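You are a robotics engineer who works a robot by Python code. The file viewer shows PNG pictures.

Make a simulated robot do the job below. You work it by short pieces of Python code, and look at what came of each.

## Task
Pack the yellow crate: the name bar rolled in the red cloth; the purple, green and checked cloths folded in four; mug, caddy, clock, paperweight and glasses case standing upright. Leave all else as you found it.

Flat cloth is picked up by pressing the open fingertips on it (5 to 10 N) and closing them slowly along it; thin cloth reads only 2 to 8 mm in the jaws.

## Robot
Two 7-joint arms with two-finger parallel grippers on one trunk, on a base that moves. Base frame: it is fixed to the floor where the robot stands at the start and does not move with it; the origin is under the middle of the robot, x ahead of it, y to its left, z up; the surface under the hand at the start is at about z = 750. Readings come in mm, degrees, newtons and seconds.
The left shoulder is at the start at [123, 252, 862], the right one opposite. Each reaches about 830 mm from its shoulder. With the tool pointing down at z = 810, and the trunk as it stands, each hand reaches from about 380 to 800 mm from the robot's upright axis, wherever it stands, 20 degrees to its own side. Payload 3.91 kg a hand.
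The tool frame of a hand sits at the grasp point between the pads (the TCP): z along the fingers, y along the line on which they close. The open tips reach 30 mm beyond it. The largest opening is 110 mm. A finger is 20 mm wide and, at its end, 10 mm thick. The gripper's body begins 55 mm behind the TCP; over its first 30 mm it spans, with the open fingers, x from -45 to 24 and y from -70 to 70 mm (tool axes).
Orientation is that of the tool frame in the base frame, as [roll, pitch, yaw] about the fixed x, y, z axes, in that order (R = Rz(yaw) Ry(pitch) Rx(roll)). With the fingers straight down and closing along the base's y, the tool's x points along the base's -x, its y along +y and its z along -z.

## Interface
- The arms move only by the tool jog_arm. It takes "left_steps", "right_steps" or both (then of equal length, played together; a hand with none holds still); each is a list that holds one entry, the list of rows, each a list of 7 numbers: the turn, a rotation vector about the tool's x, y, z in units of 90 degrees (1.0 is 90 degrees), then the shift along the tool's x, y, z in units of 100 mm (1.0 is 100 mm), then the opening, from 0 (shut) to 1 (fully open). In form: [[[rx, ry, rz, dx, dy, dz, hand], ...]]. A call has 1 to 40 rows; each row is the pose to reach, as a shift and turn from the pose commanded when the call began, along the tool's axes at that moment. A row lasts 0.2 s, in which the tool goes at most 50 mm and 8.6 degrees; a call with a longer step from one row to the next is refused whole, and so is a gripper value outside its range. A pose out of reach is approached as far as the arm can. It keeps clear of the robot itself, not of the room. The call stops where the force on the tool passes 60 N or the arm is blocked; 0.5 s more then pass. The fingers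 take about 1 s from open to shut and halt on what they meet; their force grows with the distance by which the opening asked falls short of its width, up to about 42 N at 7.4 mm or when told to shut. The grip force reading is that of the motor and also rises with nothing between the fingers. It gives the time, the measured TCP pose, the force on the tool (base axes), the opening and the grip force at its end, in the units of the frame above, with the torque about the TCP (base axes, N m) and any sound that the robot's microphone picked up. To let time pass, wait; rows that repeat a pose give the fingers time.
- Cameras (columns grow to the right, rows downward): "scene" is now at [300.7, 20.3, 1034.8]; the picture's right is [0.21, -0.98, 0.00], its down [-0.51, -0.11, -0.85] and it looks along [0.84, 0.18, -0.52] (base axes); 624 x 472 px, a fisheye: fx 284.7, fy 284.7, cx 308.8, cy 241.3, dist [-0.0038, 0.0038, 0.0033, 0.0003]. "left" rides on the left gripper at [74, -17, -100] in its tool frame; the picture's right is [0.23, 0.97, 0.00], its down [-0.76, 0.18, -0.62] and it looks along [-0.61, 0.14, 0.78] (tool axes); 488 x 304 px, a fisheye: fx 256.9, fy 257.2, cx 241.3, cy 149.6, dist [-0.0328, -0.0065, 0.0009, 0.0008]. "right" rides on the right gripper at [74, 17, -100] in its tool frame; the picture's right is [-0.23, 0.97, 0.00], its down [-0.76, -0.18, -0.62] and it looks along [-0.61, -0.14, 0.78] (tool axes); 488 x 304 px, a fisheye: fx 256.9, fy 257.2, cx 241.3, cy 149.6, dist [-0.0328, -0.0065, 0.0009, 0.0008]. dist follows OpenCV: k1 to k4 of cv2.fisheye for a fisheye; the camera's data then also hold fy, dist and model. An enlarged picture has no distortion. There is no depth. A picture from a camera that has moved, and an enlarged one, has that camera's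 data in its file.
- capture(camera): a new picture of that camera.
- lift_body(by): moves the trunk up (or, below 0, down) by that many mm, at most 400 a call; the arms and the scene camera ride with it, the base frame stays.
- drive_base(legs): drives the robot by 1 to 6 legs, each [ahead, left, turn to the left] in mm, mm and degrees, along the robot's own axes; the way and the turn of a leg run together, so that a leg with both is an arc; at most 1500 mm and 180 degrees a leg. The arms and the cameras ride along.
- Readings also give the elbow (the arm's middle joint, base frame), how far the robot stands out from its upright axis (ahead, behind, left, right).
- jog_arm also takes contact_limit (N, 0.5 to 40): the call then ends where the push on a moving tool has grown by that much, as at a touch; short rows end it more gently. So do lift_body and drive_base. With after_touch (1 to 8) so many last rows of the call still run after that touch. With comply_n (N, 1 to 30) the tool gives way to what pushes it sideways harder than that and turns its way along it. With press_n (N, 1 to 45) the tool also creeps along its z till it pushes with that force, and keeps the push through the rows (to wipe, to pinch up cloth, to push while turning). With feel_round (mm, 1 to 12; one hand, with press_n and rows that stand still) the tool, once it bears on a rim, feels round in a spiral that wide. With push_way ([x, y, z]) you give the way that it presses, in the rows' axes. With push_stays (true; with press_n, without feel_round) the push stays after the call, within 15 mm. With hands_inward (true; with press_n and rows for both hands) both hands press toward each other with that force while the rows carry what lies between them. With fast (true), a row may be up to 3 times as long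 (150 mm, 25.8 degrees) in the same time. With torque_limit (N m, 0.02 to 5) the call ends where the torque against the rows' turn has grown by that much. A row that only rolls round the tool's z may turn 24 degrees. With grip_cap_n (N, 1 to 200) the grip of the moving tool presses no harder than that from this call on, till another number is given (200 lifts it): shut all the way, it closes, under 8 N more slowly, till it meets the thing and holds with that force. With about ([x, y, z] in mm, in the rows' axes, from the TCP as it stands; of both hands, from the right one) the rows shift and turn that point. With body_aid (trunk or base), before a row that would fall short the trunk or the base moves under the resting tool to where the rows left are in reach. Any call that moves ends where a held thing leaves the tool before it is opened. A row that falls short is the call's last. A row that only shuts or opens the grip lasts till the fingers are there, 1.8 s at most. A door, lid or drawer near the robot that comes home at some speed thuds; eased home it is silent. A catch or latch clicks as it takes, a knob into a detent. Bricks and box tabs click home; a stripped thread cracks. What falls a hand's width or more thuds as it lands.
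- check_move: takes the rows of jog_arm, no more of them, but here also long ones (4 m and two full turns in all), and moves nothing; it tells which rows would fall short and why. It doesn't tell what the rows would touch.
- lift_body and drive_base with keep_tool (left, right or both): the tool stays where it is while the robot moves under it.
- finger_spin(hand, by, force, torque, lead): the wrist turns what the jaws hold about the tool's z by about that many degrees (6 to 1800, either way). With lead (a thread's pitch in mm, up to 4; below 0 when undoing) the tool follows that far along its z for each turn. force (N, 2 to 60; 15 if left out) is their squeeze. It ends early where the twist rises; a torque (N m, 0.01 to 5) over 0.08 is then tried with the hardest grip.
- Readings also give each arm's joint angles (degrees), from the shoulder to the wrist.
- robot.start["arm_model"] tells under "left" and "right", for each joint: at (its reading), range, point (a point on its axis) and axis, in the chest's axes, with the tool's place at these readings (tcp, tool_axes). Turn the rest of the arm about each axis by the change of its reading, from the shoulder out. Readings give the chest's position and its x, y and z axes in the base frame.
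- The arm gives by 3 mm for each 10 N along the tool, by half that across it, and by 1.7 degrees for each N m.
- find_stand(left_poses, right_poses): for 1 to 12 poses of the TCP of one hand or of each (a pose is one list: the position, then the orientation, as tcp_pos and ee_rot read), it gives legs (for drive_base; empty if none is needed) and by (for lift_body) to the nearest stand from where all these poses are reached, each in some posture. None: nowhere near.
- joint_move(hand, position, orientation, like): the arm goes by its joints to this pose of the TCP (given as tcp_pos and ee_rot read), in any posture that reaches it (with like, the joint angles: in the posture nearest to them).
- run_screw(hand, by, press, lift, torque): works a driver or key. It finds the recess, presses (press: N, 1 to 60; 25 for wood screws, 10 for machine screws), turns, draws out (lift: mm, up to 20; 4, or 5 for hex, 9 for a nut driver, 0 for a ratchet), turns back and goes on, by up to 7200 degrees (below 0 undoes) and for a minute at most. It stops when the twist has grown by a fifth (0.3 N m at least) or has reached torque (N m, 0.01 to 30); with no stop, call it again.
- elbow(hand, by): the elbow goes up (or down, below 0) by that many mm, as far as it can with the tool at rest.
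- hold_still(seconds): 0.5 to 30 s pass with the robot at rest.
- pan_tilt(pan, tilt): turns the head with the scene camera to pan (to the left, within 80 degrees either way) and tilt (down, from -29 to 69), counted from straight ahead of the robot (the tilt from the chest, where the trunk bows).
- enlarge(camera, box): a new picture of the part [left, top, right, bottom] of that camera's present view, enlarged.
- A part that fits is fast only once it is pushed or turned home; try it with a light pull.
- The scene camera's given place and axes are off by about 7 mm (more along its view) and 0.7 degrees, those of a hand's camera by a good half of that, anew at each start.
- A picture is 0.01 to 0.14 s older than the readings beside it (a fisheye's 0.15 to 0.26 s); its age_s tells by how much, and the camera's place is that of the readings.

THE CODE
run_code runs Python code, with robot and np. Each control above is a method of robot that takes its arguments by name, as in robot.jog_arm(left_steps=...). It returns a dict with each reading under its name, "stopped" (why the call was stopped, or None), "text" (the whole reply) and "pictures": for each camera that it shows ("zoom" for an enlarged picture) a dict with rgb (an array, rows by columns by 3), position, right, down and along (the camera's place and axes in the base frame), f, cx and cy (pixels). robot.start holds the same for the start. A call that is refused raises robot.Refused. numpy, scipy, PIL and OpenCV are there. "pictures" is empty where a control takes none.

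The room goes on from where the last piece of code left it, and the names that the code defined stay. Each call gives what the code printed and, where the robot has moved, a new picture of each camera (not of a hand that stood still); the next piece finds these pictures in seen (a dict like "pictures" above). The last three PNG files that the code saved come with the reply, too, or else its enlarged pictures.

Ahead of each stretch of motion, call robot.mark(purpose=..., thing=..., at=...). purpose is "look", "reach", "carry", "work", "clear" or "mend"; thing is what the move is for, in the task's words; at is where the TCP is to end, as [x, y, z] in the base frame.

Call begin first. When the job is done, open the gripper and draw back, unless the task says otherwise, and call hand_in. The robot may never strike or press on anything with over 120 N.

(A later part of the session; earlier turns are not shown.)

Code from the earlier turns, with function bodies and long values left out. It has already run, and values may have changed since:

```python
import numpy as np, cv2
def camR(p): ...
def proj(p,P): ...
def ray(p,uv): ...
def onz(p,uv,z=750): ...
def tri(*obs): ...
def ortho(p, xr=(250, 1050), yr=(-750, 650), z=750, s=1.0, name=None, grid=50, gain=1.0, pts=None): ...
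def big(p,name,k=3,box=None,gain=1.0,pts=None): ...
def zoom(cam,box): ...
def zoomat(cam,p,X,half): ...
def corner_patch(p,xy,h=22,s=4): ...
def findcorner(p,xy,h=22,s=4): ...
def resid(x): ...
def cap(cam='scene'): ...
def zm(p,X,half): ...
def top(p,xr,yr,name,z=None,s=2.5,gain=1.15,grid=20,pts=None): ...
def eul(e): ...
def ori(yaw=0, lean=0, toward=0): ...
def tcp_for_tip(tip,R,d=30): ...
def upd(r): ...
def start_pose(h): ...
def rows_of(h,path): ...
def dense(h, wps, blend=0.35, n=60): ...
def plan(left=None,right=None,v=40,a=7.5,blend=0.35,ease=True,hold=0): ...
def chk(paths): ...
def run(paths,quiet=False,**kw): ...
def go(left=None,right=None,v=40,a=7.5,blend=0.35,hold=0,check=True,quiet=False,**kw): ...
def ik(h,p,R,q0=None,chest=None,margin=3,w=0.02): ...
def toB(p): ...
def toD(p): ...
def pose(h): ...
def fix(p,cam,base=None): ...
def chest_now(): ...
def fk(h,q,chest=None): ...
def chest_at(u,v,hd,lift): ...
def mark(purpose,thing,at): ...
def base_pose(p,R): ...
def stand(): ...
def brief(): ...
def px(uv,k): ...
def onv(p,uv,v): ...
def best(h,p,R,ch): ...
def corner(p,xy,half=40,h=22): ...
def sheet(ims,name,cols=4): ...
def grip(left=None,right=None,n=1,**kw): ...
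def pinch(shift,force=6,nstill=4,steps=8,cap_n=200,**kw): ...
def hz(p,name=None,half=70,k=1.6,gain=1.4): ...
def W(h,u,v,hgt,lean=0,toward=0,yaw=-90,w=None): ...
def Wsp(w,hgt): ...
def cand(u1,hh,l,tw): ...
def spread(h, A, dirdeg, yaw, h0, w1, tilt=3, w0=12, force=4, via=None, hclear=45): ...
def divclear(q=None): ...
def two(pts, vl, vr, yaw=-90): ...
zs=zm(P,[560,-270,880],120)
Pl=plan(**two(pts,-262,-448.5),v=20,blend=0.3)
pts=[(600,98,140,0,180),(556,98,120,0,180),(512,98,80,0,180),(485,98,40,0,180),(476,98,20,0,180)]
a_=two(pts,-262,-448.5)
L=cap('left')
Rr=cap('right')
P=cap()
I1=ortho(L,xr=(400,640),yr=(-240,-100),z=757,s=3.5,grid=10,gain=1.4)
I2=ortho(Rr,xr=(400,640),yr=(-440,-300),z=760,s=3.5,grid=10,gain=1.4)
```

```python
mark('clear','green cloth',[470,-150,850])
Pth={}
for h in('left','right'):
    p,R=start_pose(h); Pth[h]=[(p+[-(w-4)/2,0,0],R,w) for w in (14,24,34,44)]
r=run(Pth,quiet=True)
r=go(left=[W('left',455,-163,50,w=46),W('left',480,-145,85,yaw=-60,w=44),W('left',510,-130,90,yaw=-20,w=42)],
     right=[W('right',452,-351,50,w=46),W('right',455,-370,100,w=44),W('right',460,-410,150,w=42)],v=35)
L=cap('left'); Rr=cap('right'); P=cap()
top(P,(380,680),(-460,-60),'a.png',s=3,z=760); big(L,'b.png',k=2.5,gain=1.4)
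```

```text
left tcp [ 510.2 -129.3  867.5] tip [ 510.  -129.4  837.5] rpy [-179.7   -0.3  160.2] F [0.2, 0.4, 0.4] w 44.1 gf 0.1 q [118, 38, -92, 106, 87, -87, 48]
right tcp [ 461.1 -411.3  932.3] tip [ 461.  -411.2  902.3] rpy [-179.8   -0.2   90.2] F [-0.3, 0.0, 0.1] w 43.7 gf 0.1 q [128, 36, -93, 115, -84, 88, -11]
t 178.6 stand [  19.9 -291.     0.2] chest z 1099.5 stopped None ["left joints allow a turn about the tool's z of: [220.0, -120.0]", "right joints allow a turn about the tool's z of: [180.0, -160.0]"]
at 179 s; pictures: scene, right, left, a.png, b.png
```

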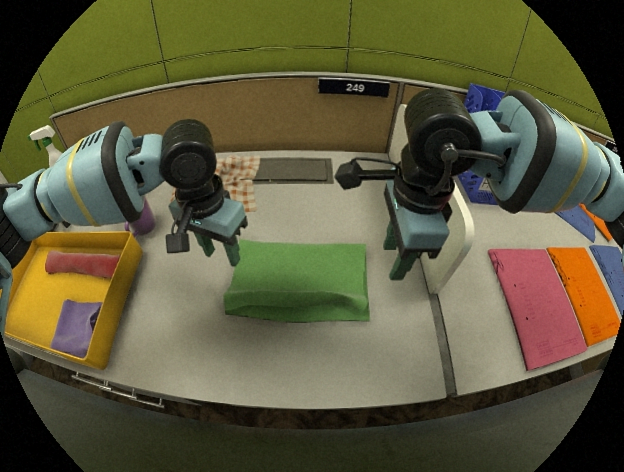

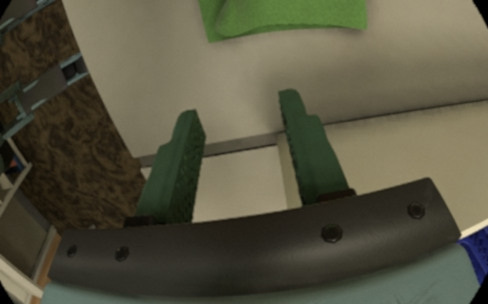

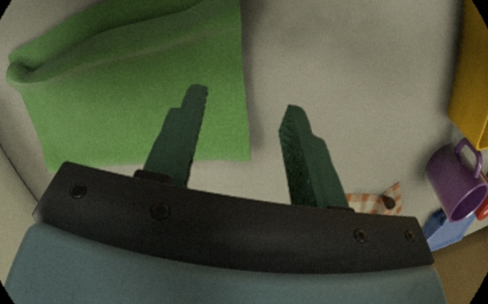

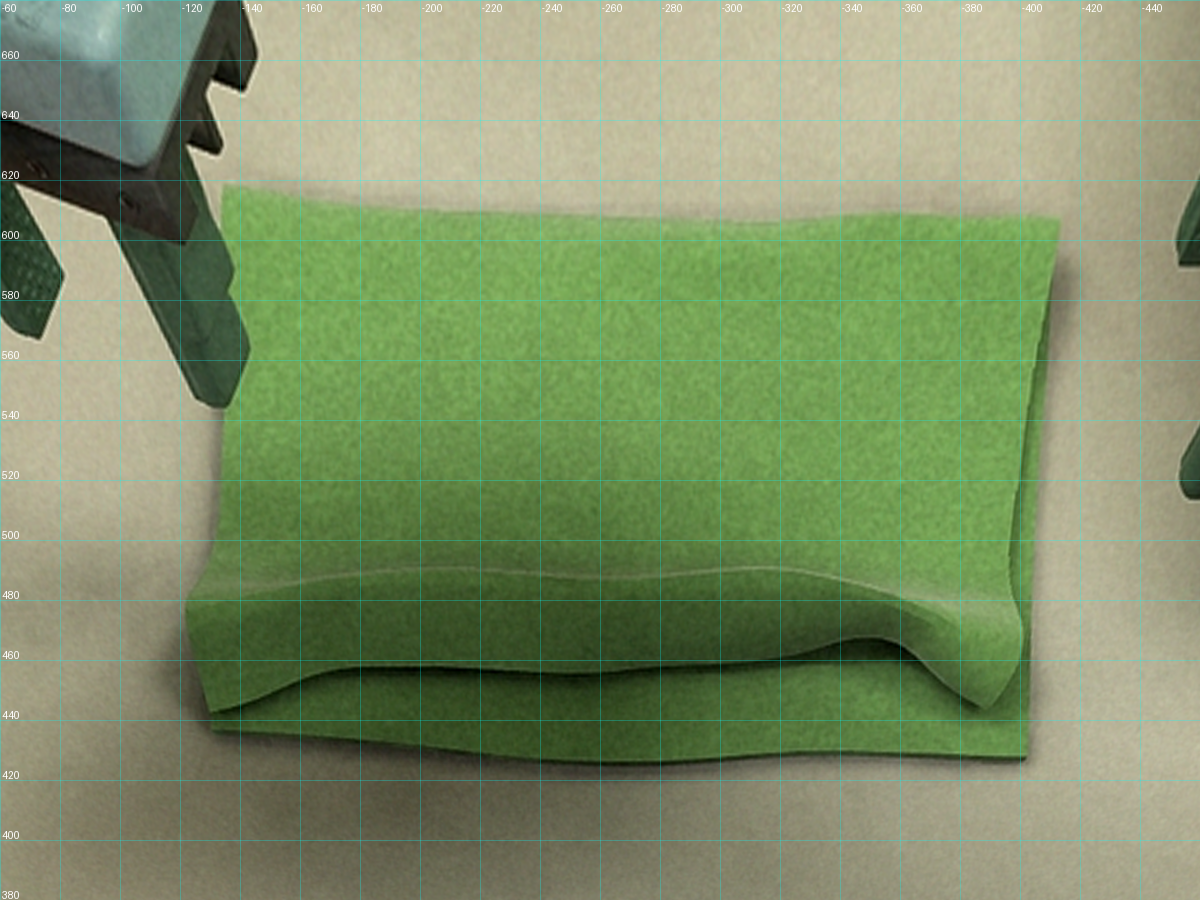

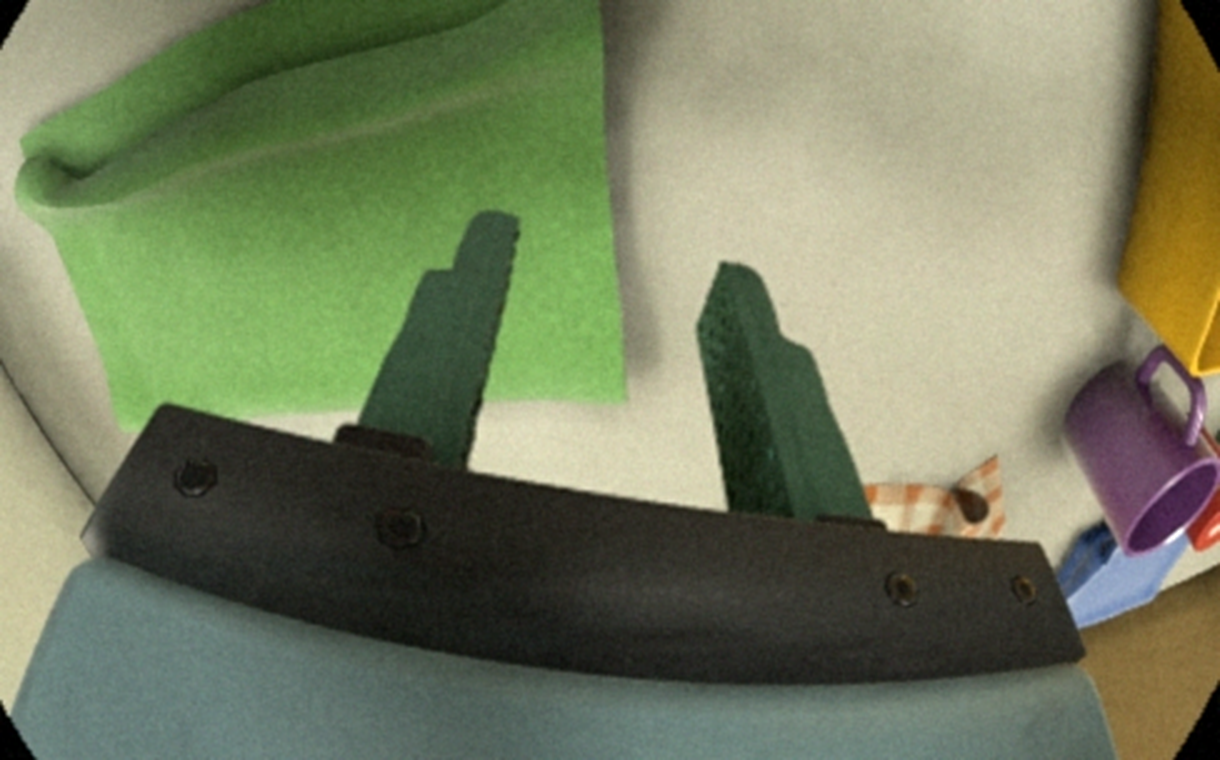

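```python
mark('work','green cloth',[472,-167,790])
r=go(left=[W('left',495,-155,65,yaw=-65,w=44),W('left',486,-167,35,w=44),W('left',486,-167,14,w=44)],
     right=[W('right',480,-365,90,w=44),W('right',495,-334,38,w=44),W('right',495,-334,14,w=44)],v=30,quiet=True)
Pth={}
for h in('left','right'):
    p,R=start_pose(h); Pth[h]=[(p,R,44)]*5+[(p+[-(w-44)/2,0,0],R,w) for w in np.linspace(48,76,8)]+[(p+[-16,0,0],R,76)]
r=run(Pth,press_n=5)
L=cap('left'); Rr=cap('right'); P=cap()
top(P,(380,680),(-460,-60),'a.png',s=3,z=760); sheet([big(L,None,k=1.6,gain=1.5),big(Rr,None,k=1.6,gain=1.5)],'b.png')
```

```text
left tcp [ 470.  -167.5  788.3] tip [ 470.1 -167.7  758.3] rpy [179.8   0.5  89.9] F [0.1, -1.4, 3.7] w 75.7 gf 0.1 q [112, 33, -99, 110, 78, -79, -12]
right tcp [ 479.9 -334.2  795.2] tip [ 479.8 -334.1  765.2] rpy [-179.8   -0.3   90. ] F [1.6, 1.3, 4.2] w 75.7 gf 0.0 q [115, 20, -101, 101, -97, 78, -8]
t 184.5 stand [  19.9 -291.     0.2] chest z 1098.7 stopped None ["left joints allow a turn about the tool's z of: [160.0, -190.0]", "right joints allow a turn about the tool's z of: [180.0, -160.0]"]
at 185 s; pictures: scene, right, left, a.png, b.png
```

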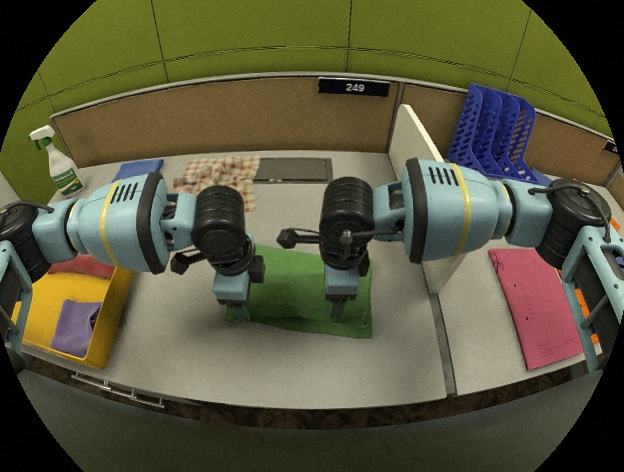

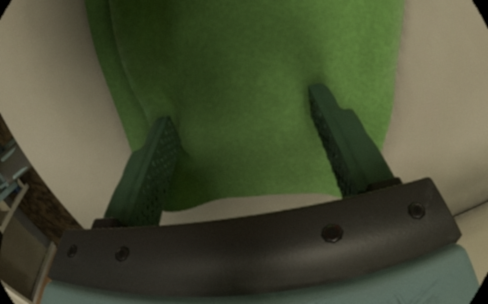

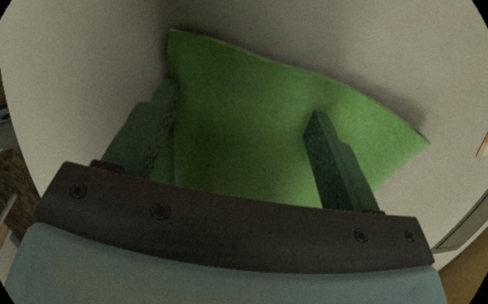

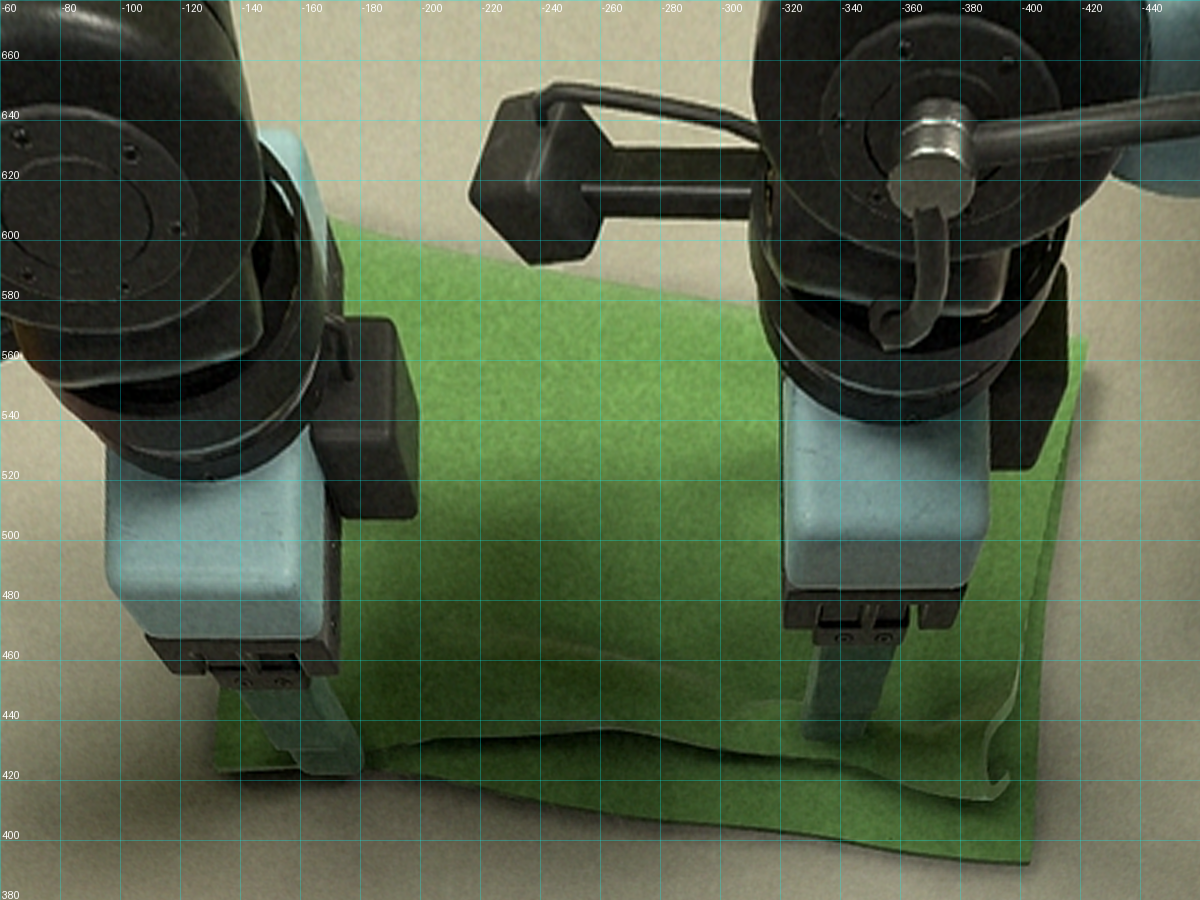

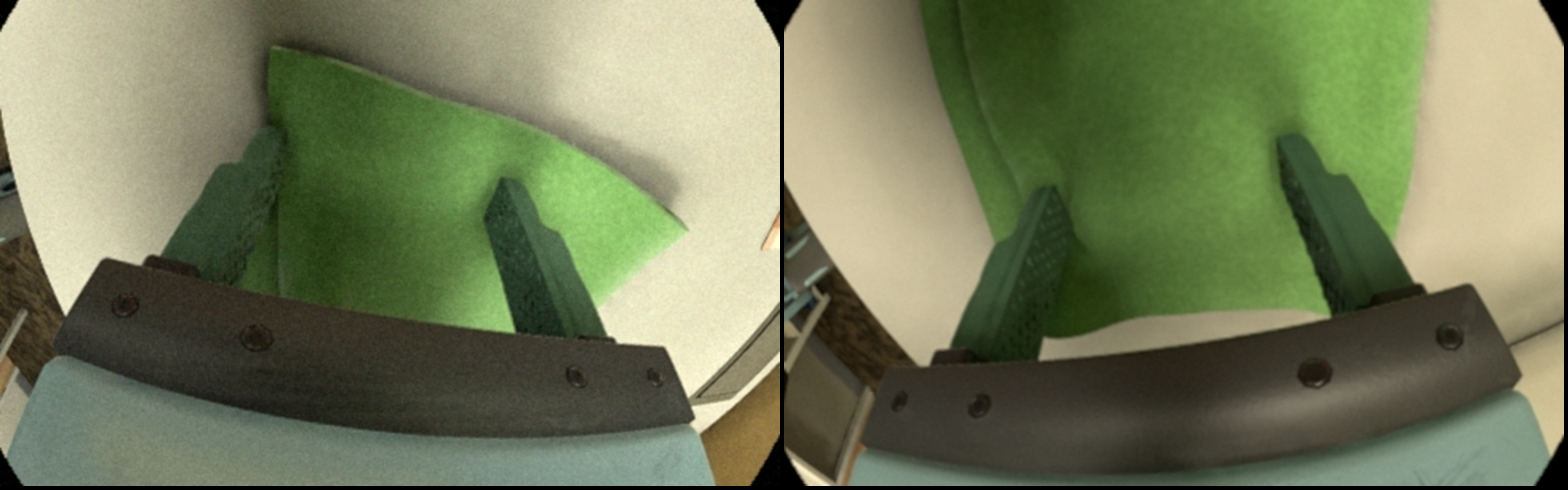

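```python
mark('clear','green cloth',[500,-130,870])
r=go(left=[W('left',471,-167,45,w=74),W('left',485,-150,80,yaw=-65,w=60),W('left',510,-130,90,yaw=-30,w=46)],
     right=[W('right',480,-334,50,w=74),W('right',475,-330,80,w=60),W('right',470,-325,100,w=40)],v=35)
L=cap('left'); Rr=cap('right'); P=cap()
big(zm(P,[440,-300,760],70),'a.png',k=2,gain=1.7); big(zm(Rr,[440,-390,760],70),'b.png',k=2,gain=1.6); big(zm(L,[440,-300,760],90),'c.png',k=2,gain=1.6)
```

```text
left tcp [ 510.  -130.   869.1] tip [ 509.7 -129.8  839.1] rpy [180.   -0.6 150.3] F [0.2, 0.1, 0.1] w 47.2 gf 0.1 q [118, 38, -92, 106, 88, -88, 38]
right tcp [ 469.2 -325.3  883.8] tip [ 469.4 -325.5  853.8] rpy [179.7   0.4  90. ] F [-0.1, -0.1, 0.1] w 41.7 gf 0.1 q [123, 20, -95, 105, -89, 86, -5]
t 187.1 stand [  19.9 -291.     0.2] chest z 1097.7 stopped None ["left joints allow a turn about the tool's z of: [210.0, -130.0]", "right joints allow a turn about the tool's z of: [180.0, -160.0]"]
at 187 s; pictures: scene, right, left, a.png, b.png, c.png
```

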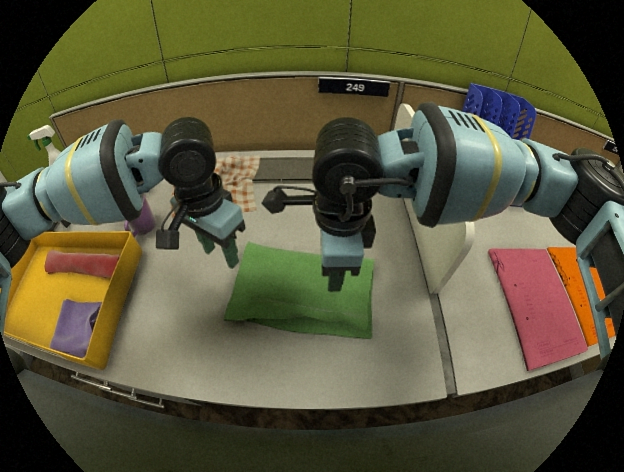

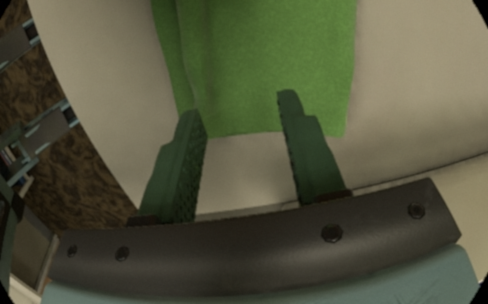

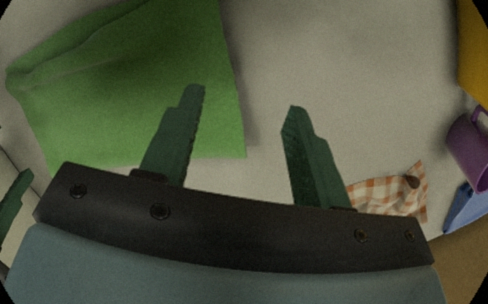

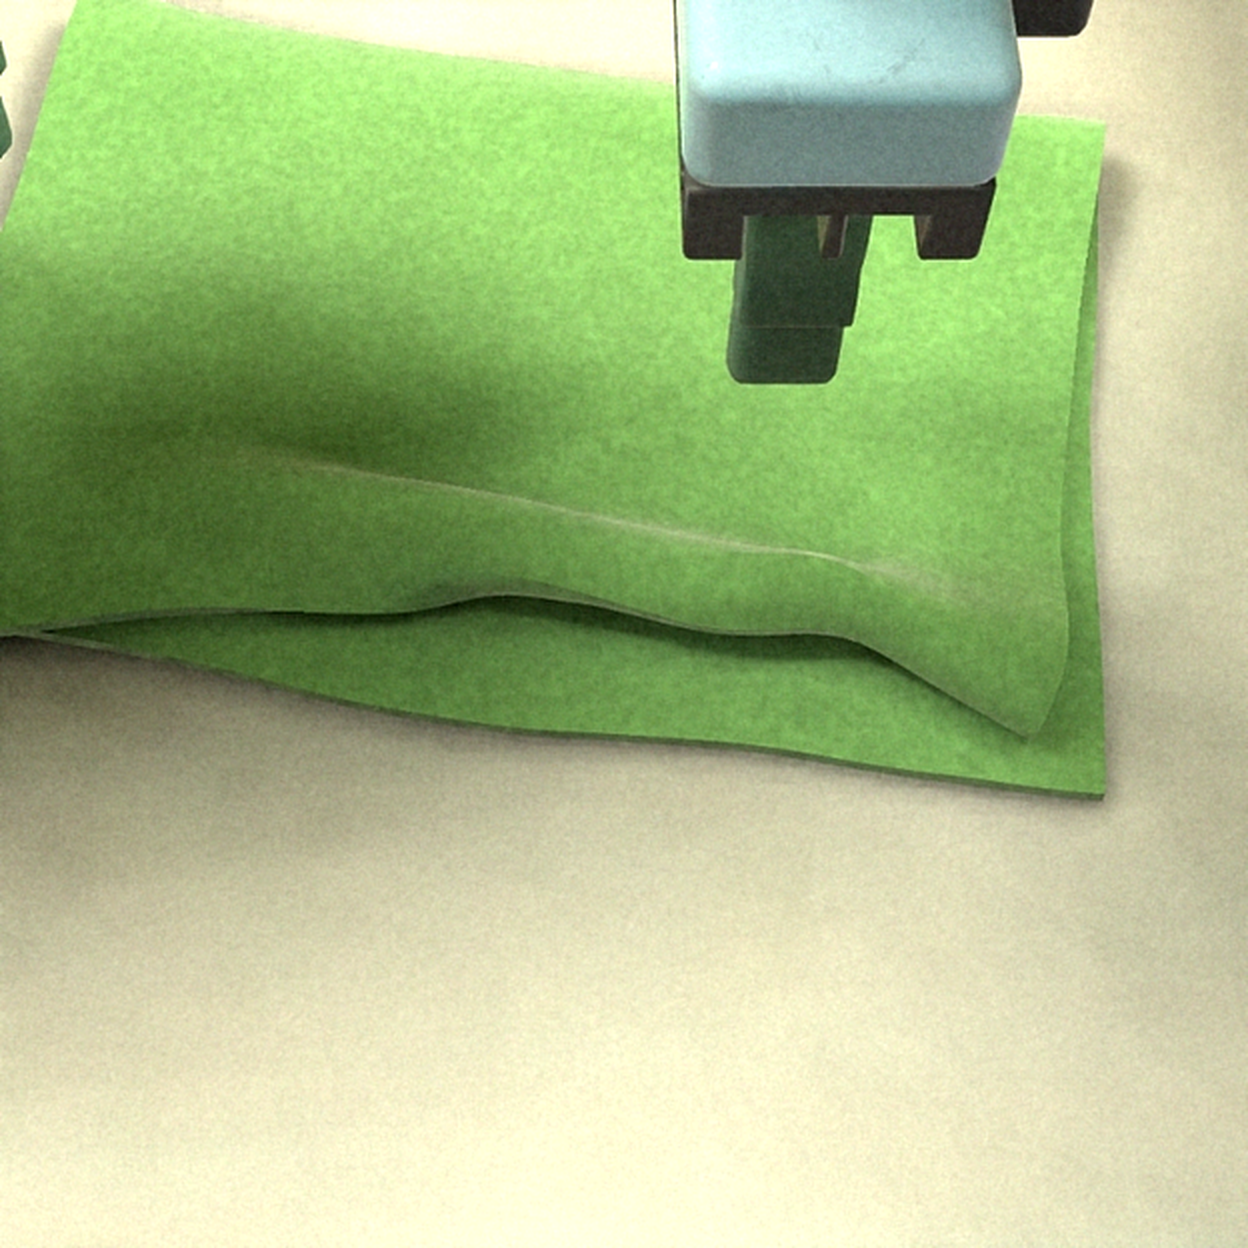

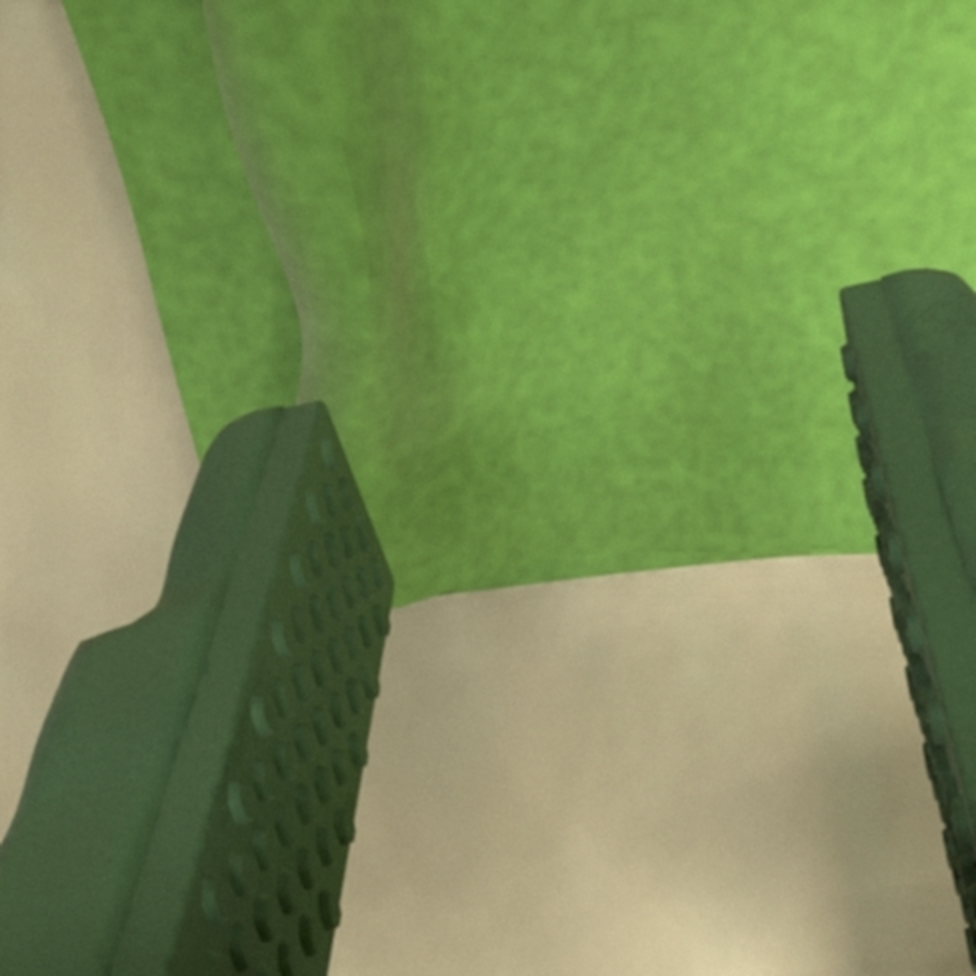

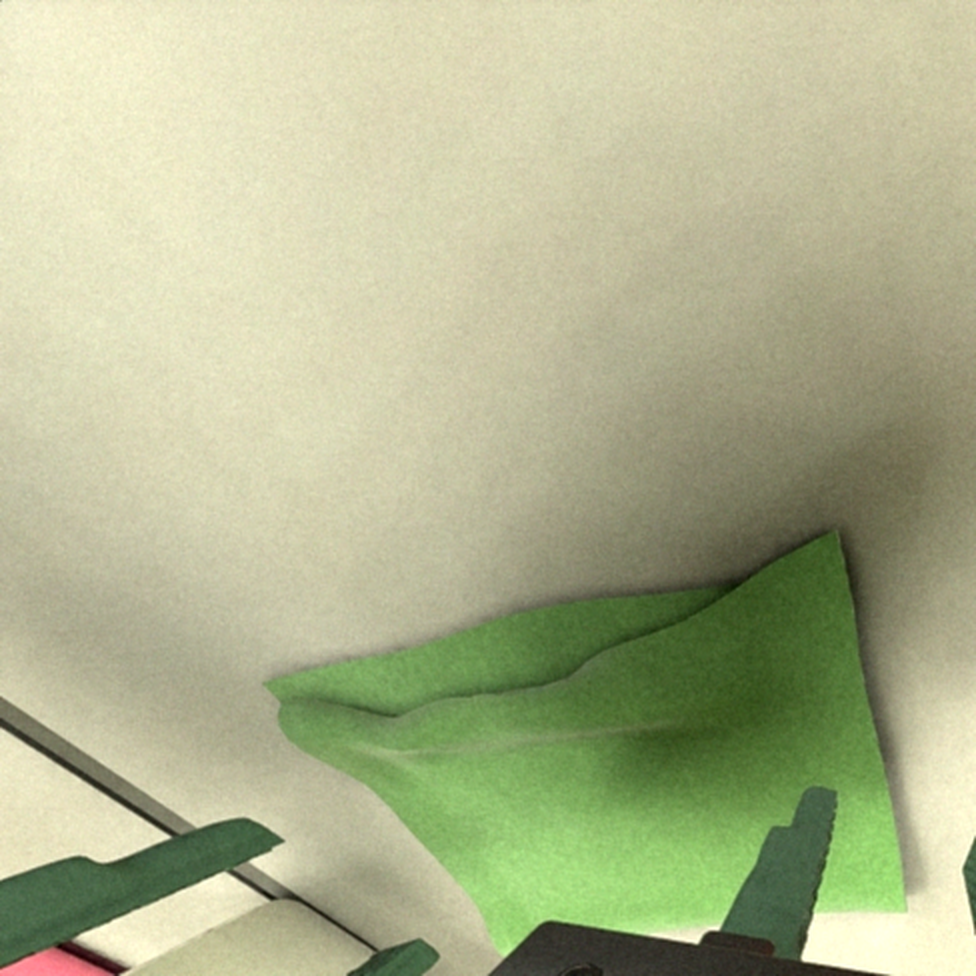

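```python
top(P,(360,660),(-460,-100),'a.png',s=3.5,z=760,grid=10,gain=1.4)
```

```text
at 187 s; pictures: a.png
```

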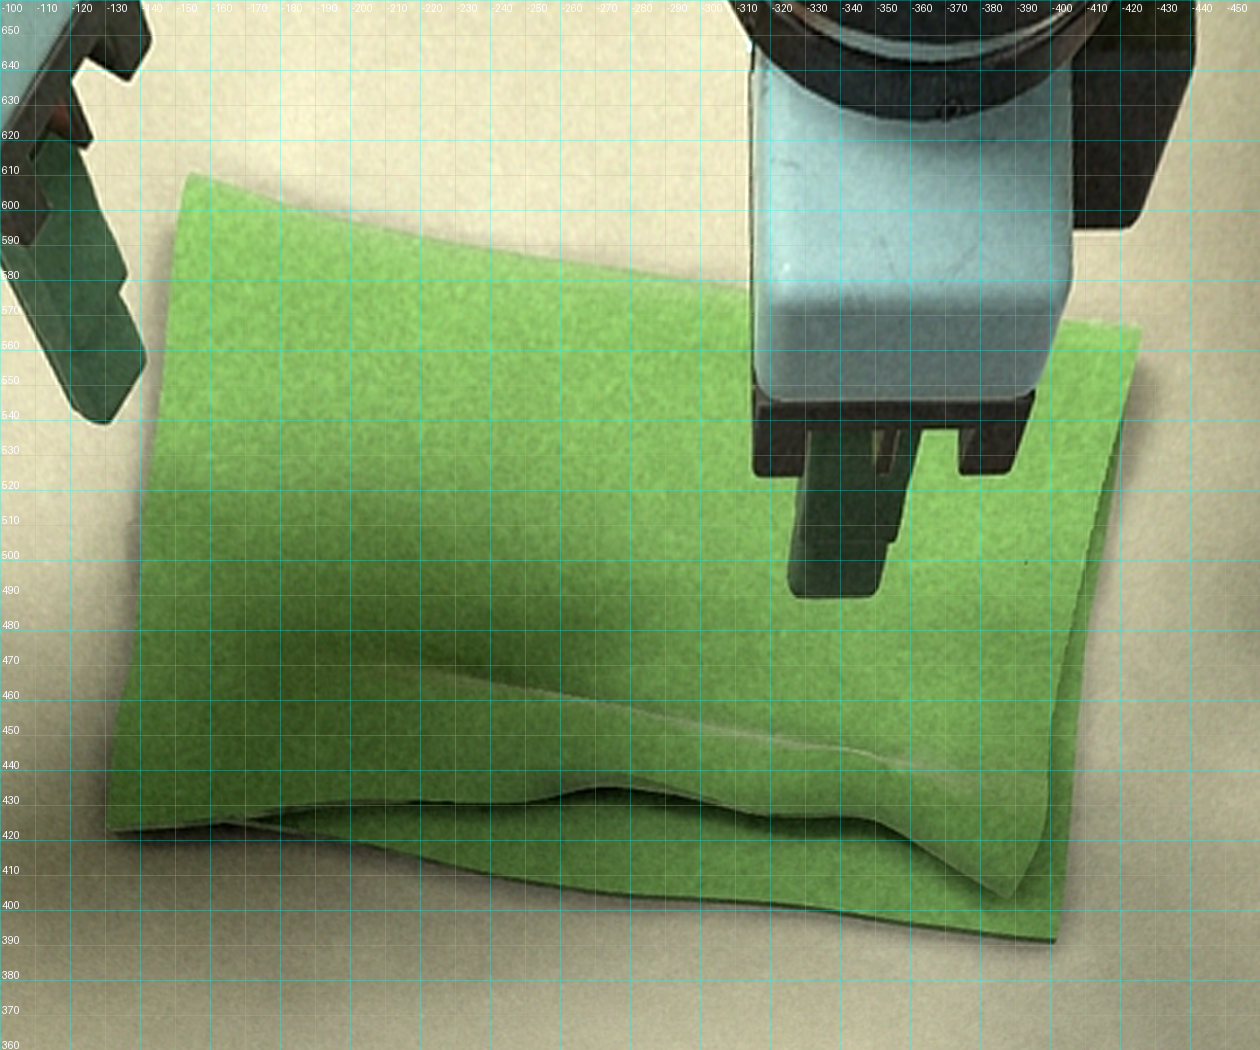

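```python
mark('mend','green cloth',[400,-398,792])
r=go(left=[W('left',460,-140,55,yaw=-15,w=14),W('left',436,-147,28,yaw=-8,w=0),W('left',436,-147,10,yaw=-8,w=0)],
     right=[W('right',435,-365,65,w=14),W('right',413,-381,32,w=0),W('right',413,-381,11,w=0)],v=25,quiet=True)
pl,Rl=start_pose('left'); pr,Rr_=start_pose('right')
r=run({'left':[(pl,Rl,0)]*12,'right':[(pr,Rr_,0)]*5+[(pr+np.array([-14,-19,0])*t,Rr_,0) for t in np.linspace(1/7,1,7)]},press_n=4)
P=cap(); top(P,(360,660),(-460,-100),'a.png',s=3.5,z=760,grid=10,gain=1.4)
```

```text
left tcp [ 435.6 -146.9  787.9] tip [ 435.5 -146.8  757.9] rpy [179.7  -0.3 172. ] F [-0.5, -1.2, 3.7] w 0.0 gf 32.2 q [108, 38, -97, 118, 75, -82, 73]
right tcp [ 398.7 -400.1  792.3] tip [ 398.8 -400.1  762.3] rpy [179.7  -0.1  90. ] F [0.8, 1.6, 2.8] w 0.0 gf 32.8 q [114, 34, -104, 124, -105, 78, 2]
t 191.7 stand [  19.9 -291.     0.2] chest z 1100.2 stopped None ["left joints allow a turn about the tool's z of: [240.0, -100.0]", "right joints allow a turn about the tool's z of: [180.0, -170.0]"]
at 192 s; pictures: scene, right, left, a.png
```

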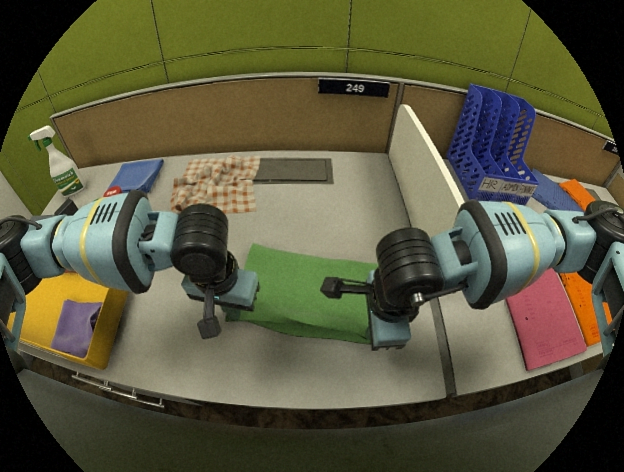

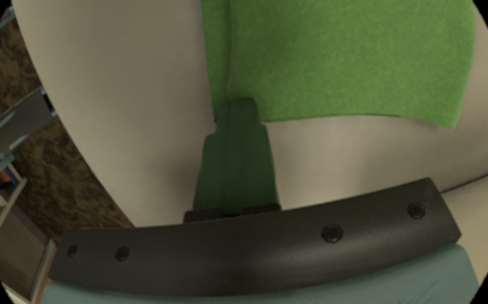

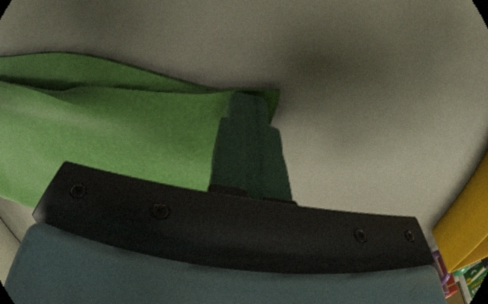

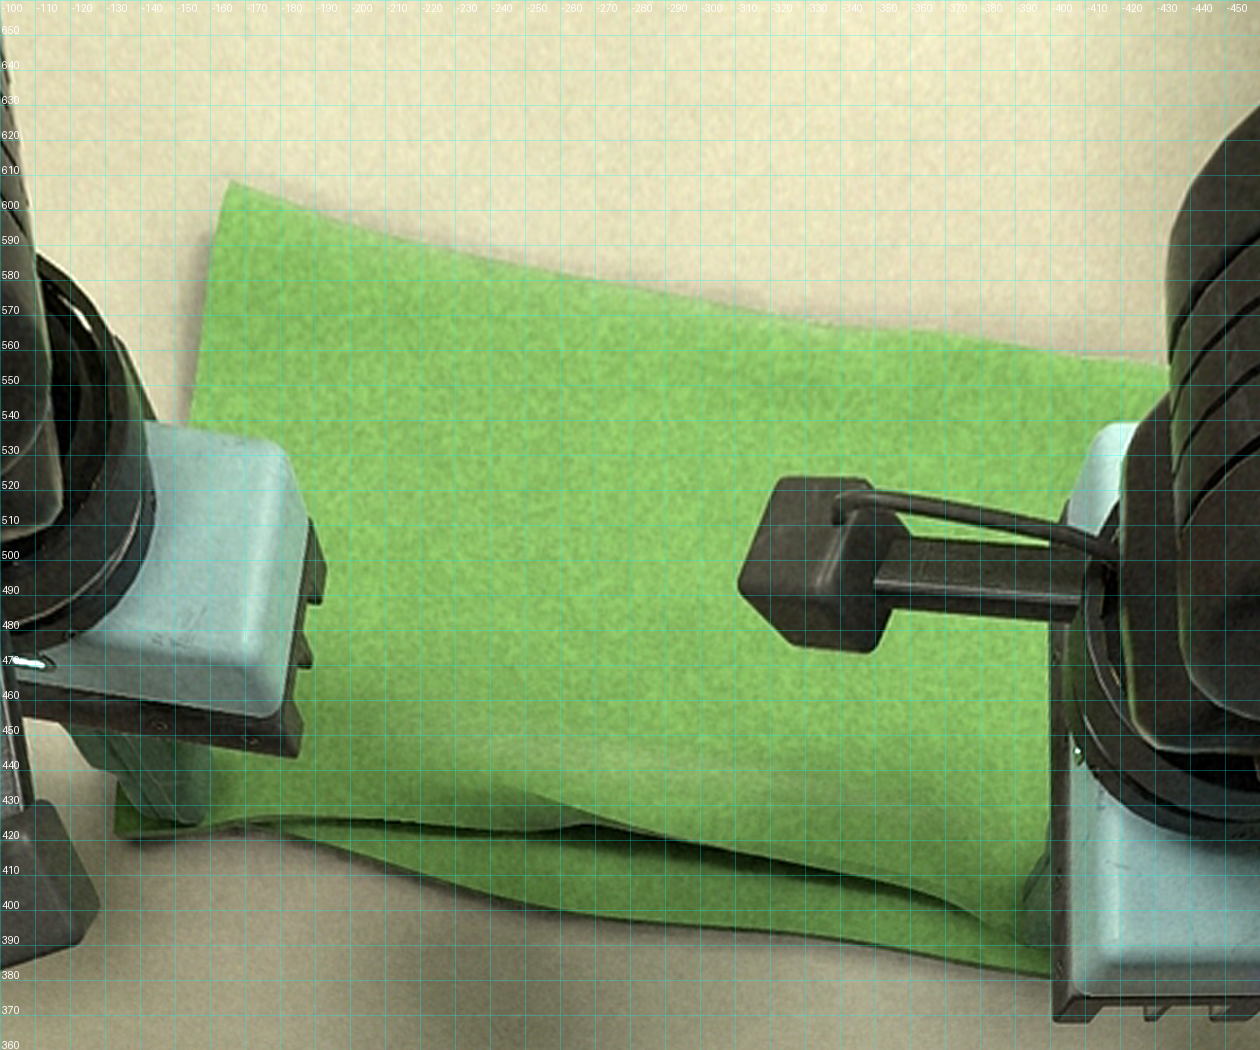

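```python
mark('reach','green cloth',[505,-176,795])
r=go(left=[W('left',440,-147,42,yaw=-9,w=16),W('left',490,-168,50,yaw=-11,w=42),W('left',505,-176,26,yaw=-11,w=42)],
     right=[W('right',399,-400,45,w=16),W('right',420,-410,130,w=30),W('right',440,-420,215,w=36)],v=35)
L=cap('left'); P=cap()
top(P,(360,660),(-460,-100),'a.png',s=3,z=760,grid=20,gain=1.4); ortho(L,xr=(420,620),yr=(-250,-100),z=758,s=4,grid=10,gain=1.5,name='b.png')
```

```text
left tcp [ 504.9 -175.3  805.6] tip [ 504.7 -175.2  775.6] rpy [-180.    -0.4  169.3] F [-0.1, 0.6, 0.2] w 42.1 gf 0.2 q [110, 30, -93, 102, 80, -84, 62]
right tcp [ 440.3 -419.7  999.1] tip [ 440.3 -419.7  969.1] rpy [180.    0.1  90.3] F [-0.2, 0.0, -0.1] w 34.7 gf 0.1 q [134, 37, -87, 117, -75, 95, -9]
t 193.8 stand [  19.9 -291.     0.2] chest z 1098.9 stopped None ["left joints allow a turn about the tool's z of: [230.0, -110.0]", "right joints allow a turn about the tool's z of: [190.0, -160.0]"]
at 194 s; pictures: scene, right, left, a.png, b.png
```

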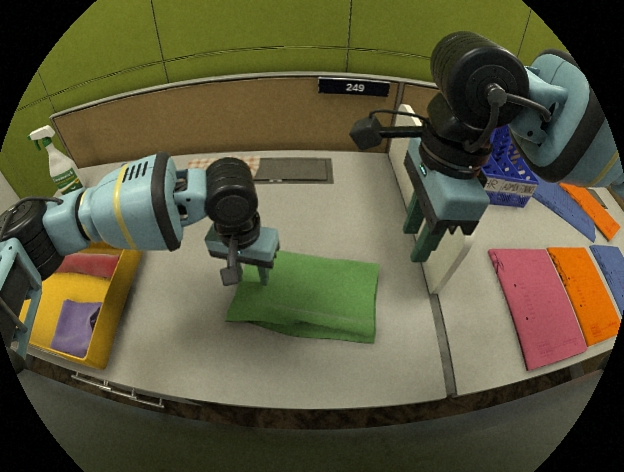

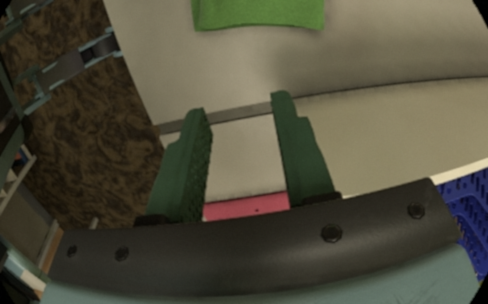

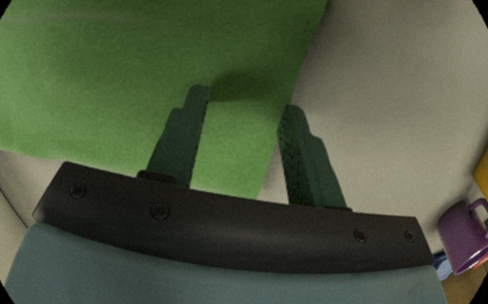

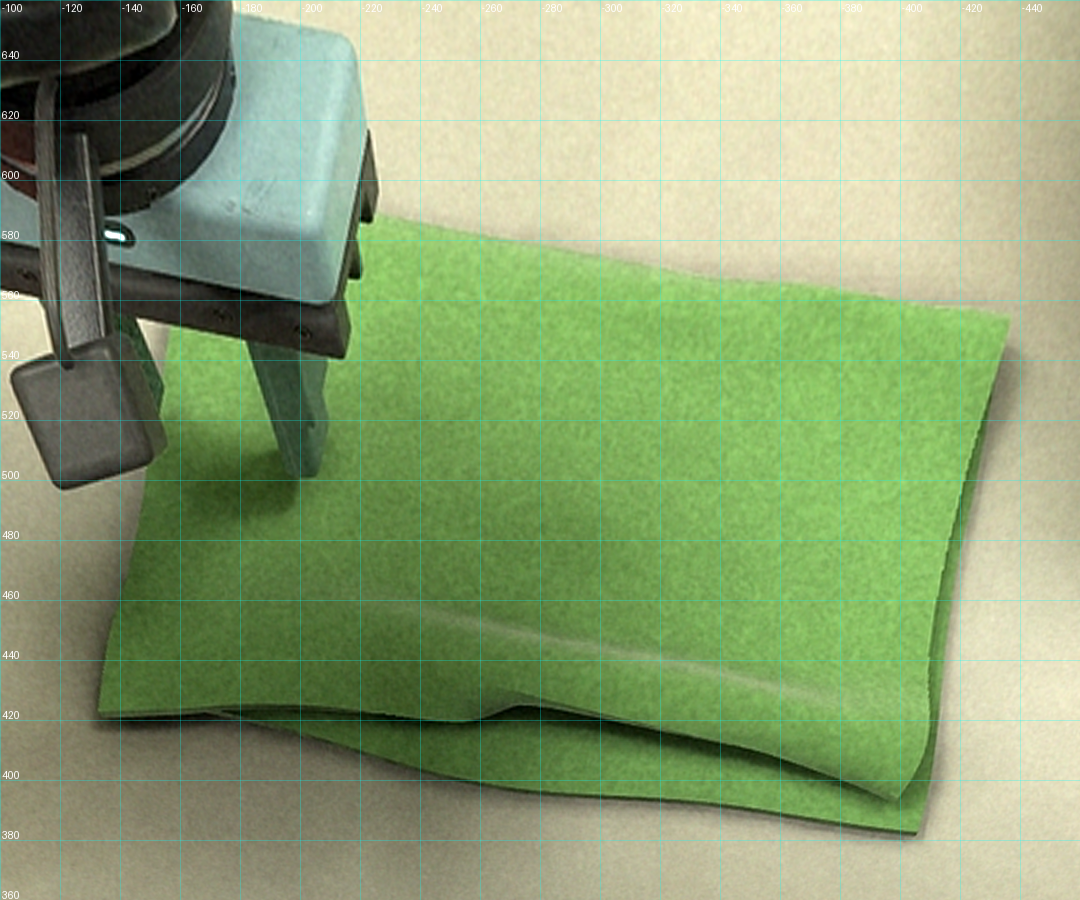

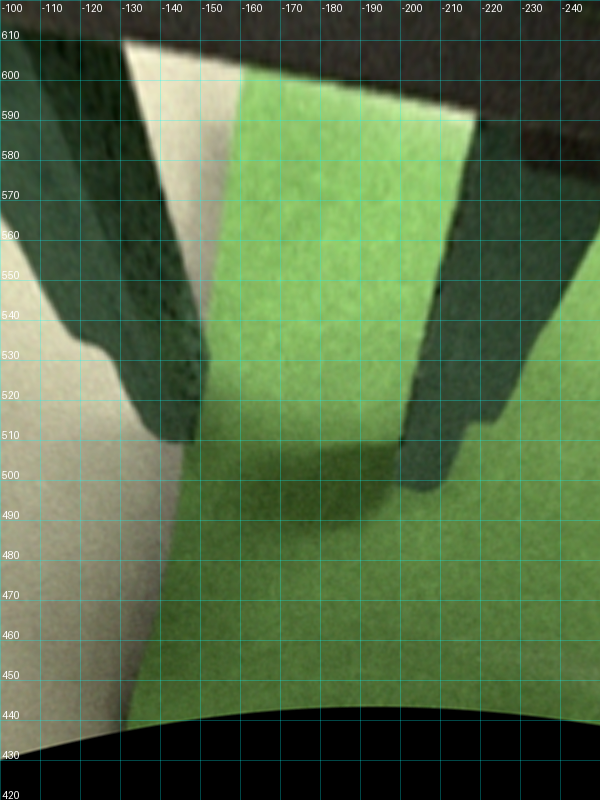

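```python
r=go(left=[W('left',504,-181,10,yaw=-11,w=44)],v=12,quiet=True)
mark('work','green cloth',[501,-194,788])
r=pinch({'left':[-2.5,-13,0]},force=8,steps=9)
mark('carry','green cloth',[385,350,805])
r=go(left=[W('left',500,-197,35,yaw=-11),W('left',497,-208,80,yaw=-11)],v=18)
L=cap('left'); P=cap()
big(L,'a.png',k=2.5,gain=1.5); big(zm(P,[490,-260,790],85),'b.png',k=1.8,gain=1.4)
```

```text
left tcp [ 502.2 -192.7  787.2] tip [ 502.1 -192.7  757.2] rpy [-179.9   -0.2  169.2] F [0.0, 2.0, 8.5] w 8.6 gf 29.4 q [109, 27, -94, 100, 78, -82, 63]
right tcp [ 439.8 -419.3  999.5] tip [ 439.8 -419.4  969.5] rpy [180.    0.1  90.3] F [0.0, 0.0, 0.0] w 34.7 gf 0.0 q [134, 37, -87, 117, -75, 95, -9]
t 198.0 stand [  19.9 -291.     0.2] chest z 1098.8 stopped None ["left joints allow a turn about the tool's z of: [230.0, -110.0]"]
left tcp [ 497.  -208.3  858.1] tip [ 496.9 -208.3  828.1] rpy [-179.9   -0.2  169.2] F [0.2, 0.3, 0.4] w 8.6 gf 28.3 q [114, 26, -89, 103, 84, -89, 66]
right tcp [ 440.4 -419.3  999.3] tip [ 440.4 -419.4  969.3] rpy [180.    0.1  90.2] F [-0.2, -0.1, -0.1] w 34.7 gf 0.0 q [134, 37, -87, 117, -75, 95, -9]
t 199.5 stand [  19.9 -291.     0.2] chest z 1099.0 stopped None ["left joints allow a turn about the tool's z of: [230.0, -110.0]"]
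at 200 s; pictures: scene, left, a.png, b.png
```

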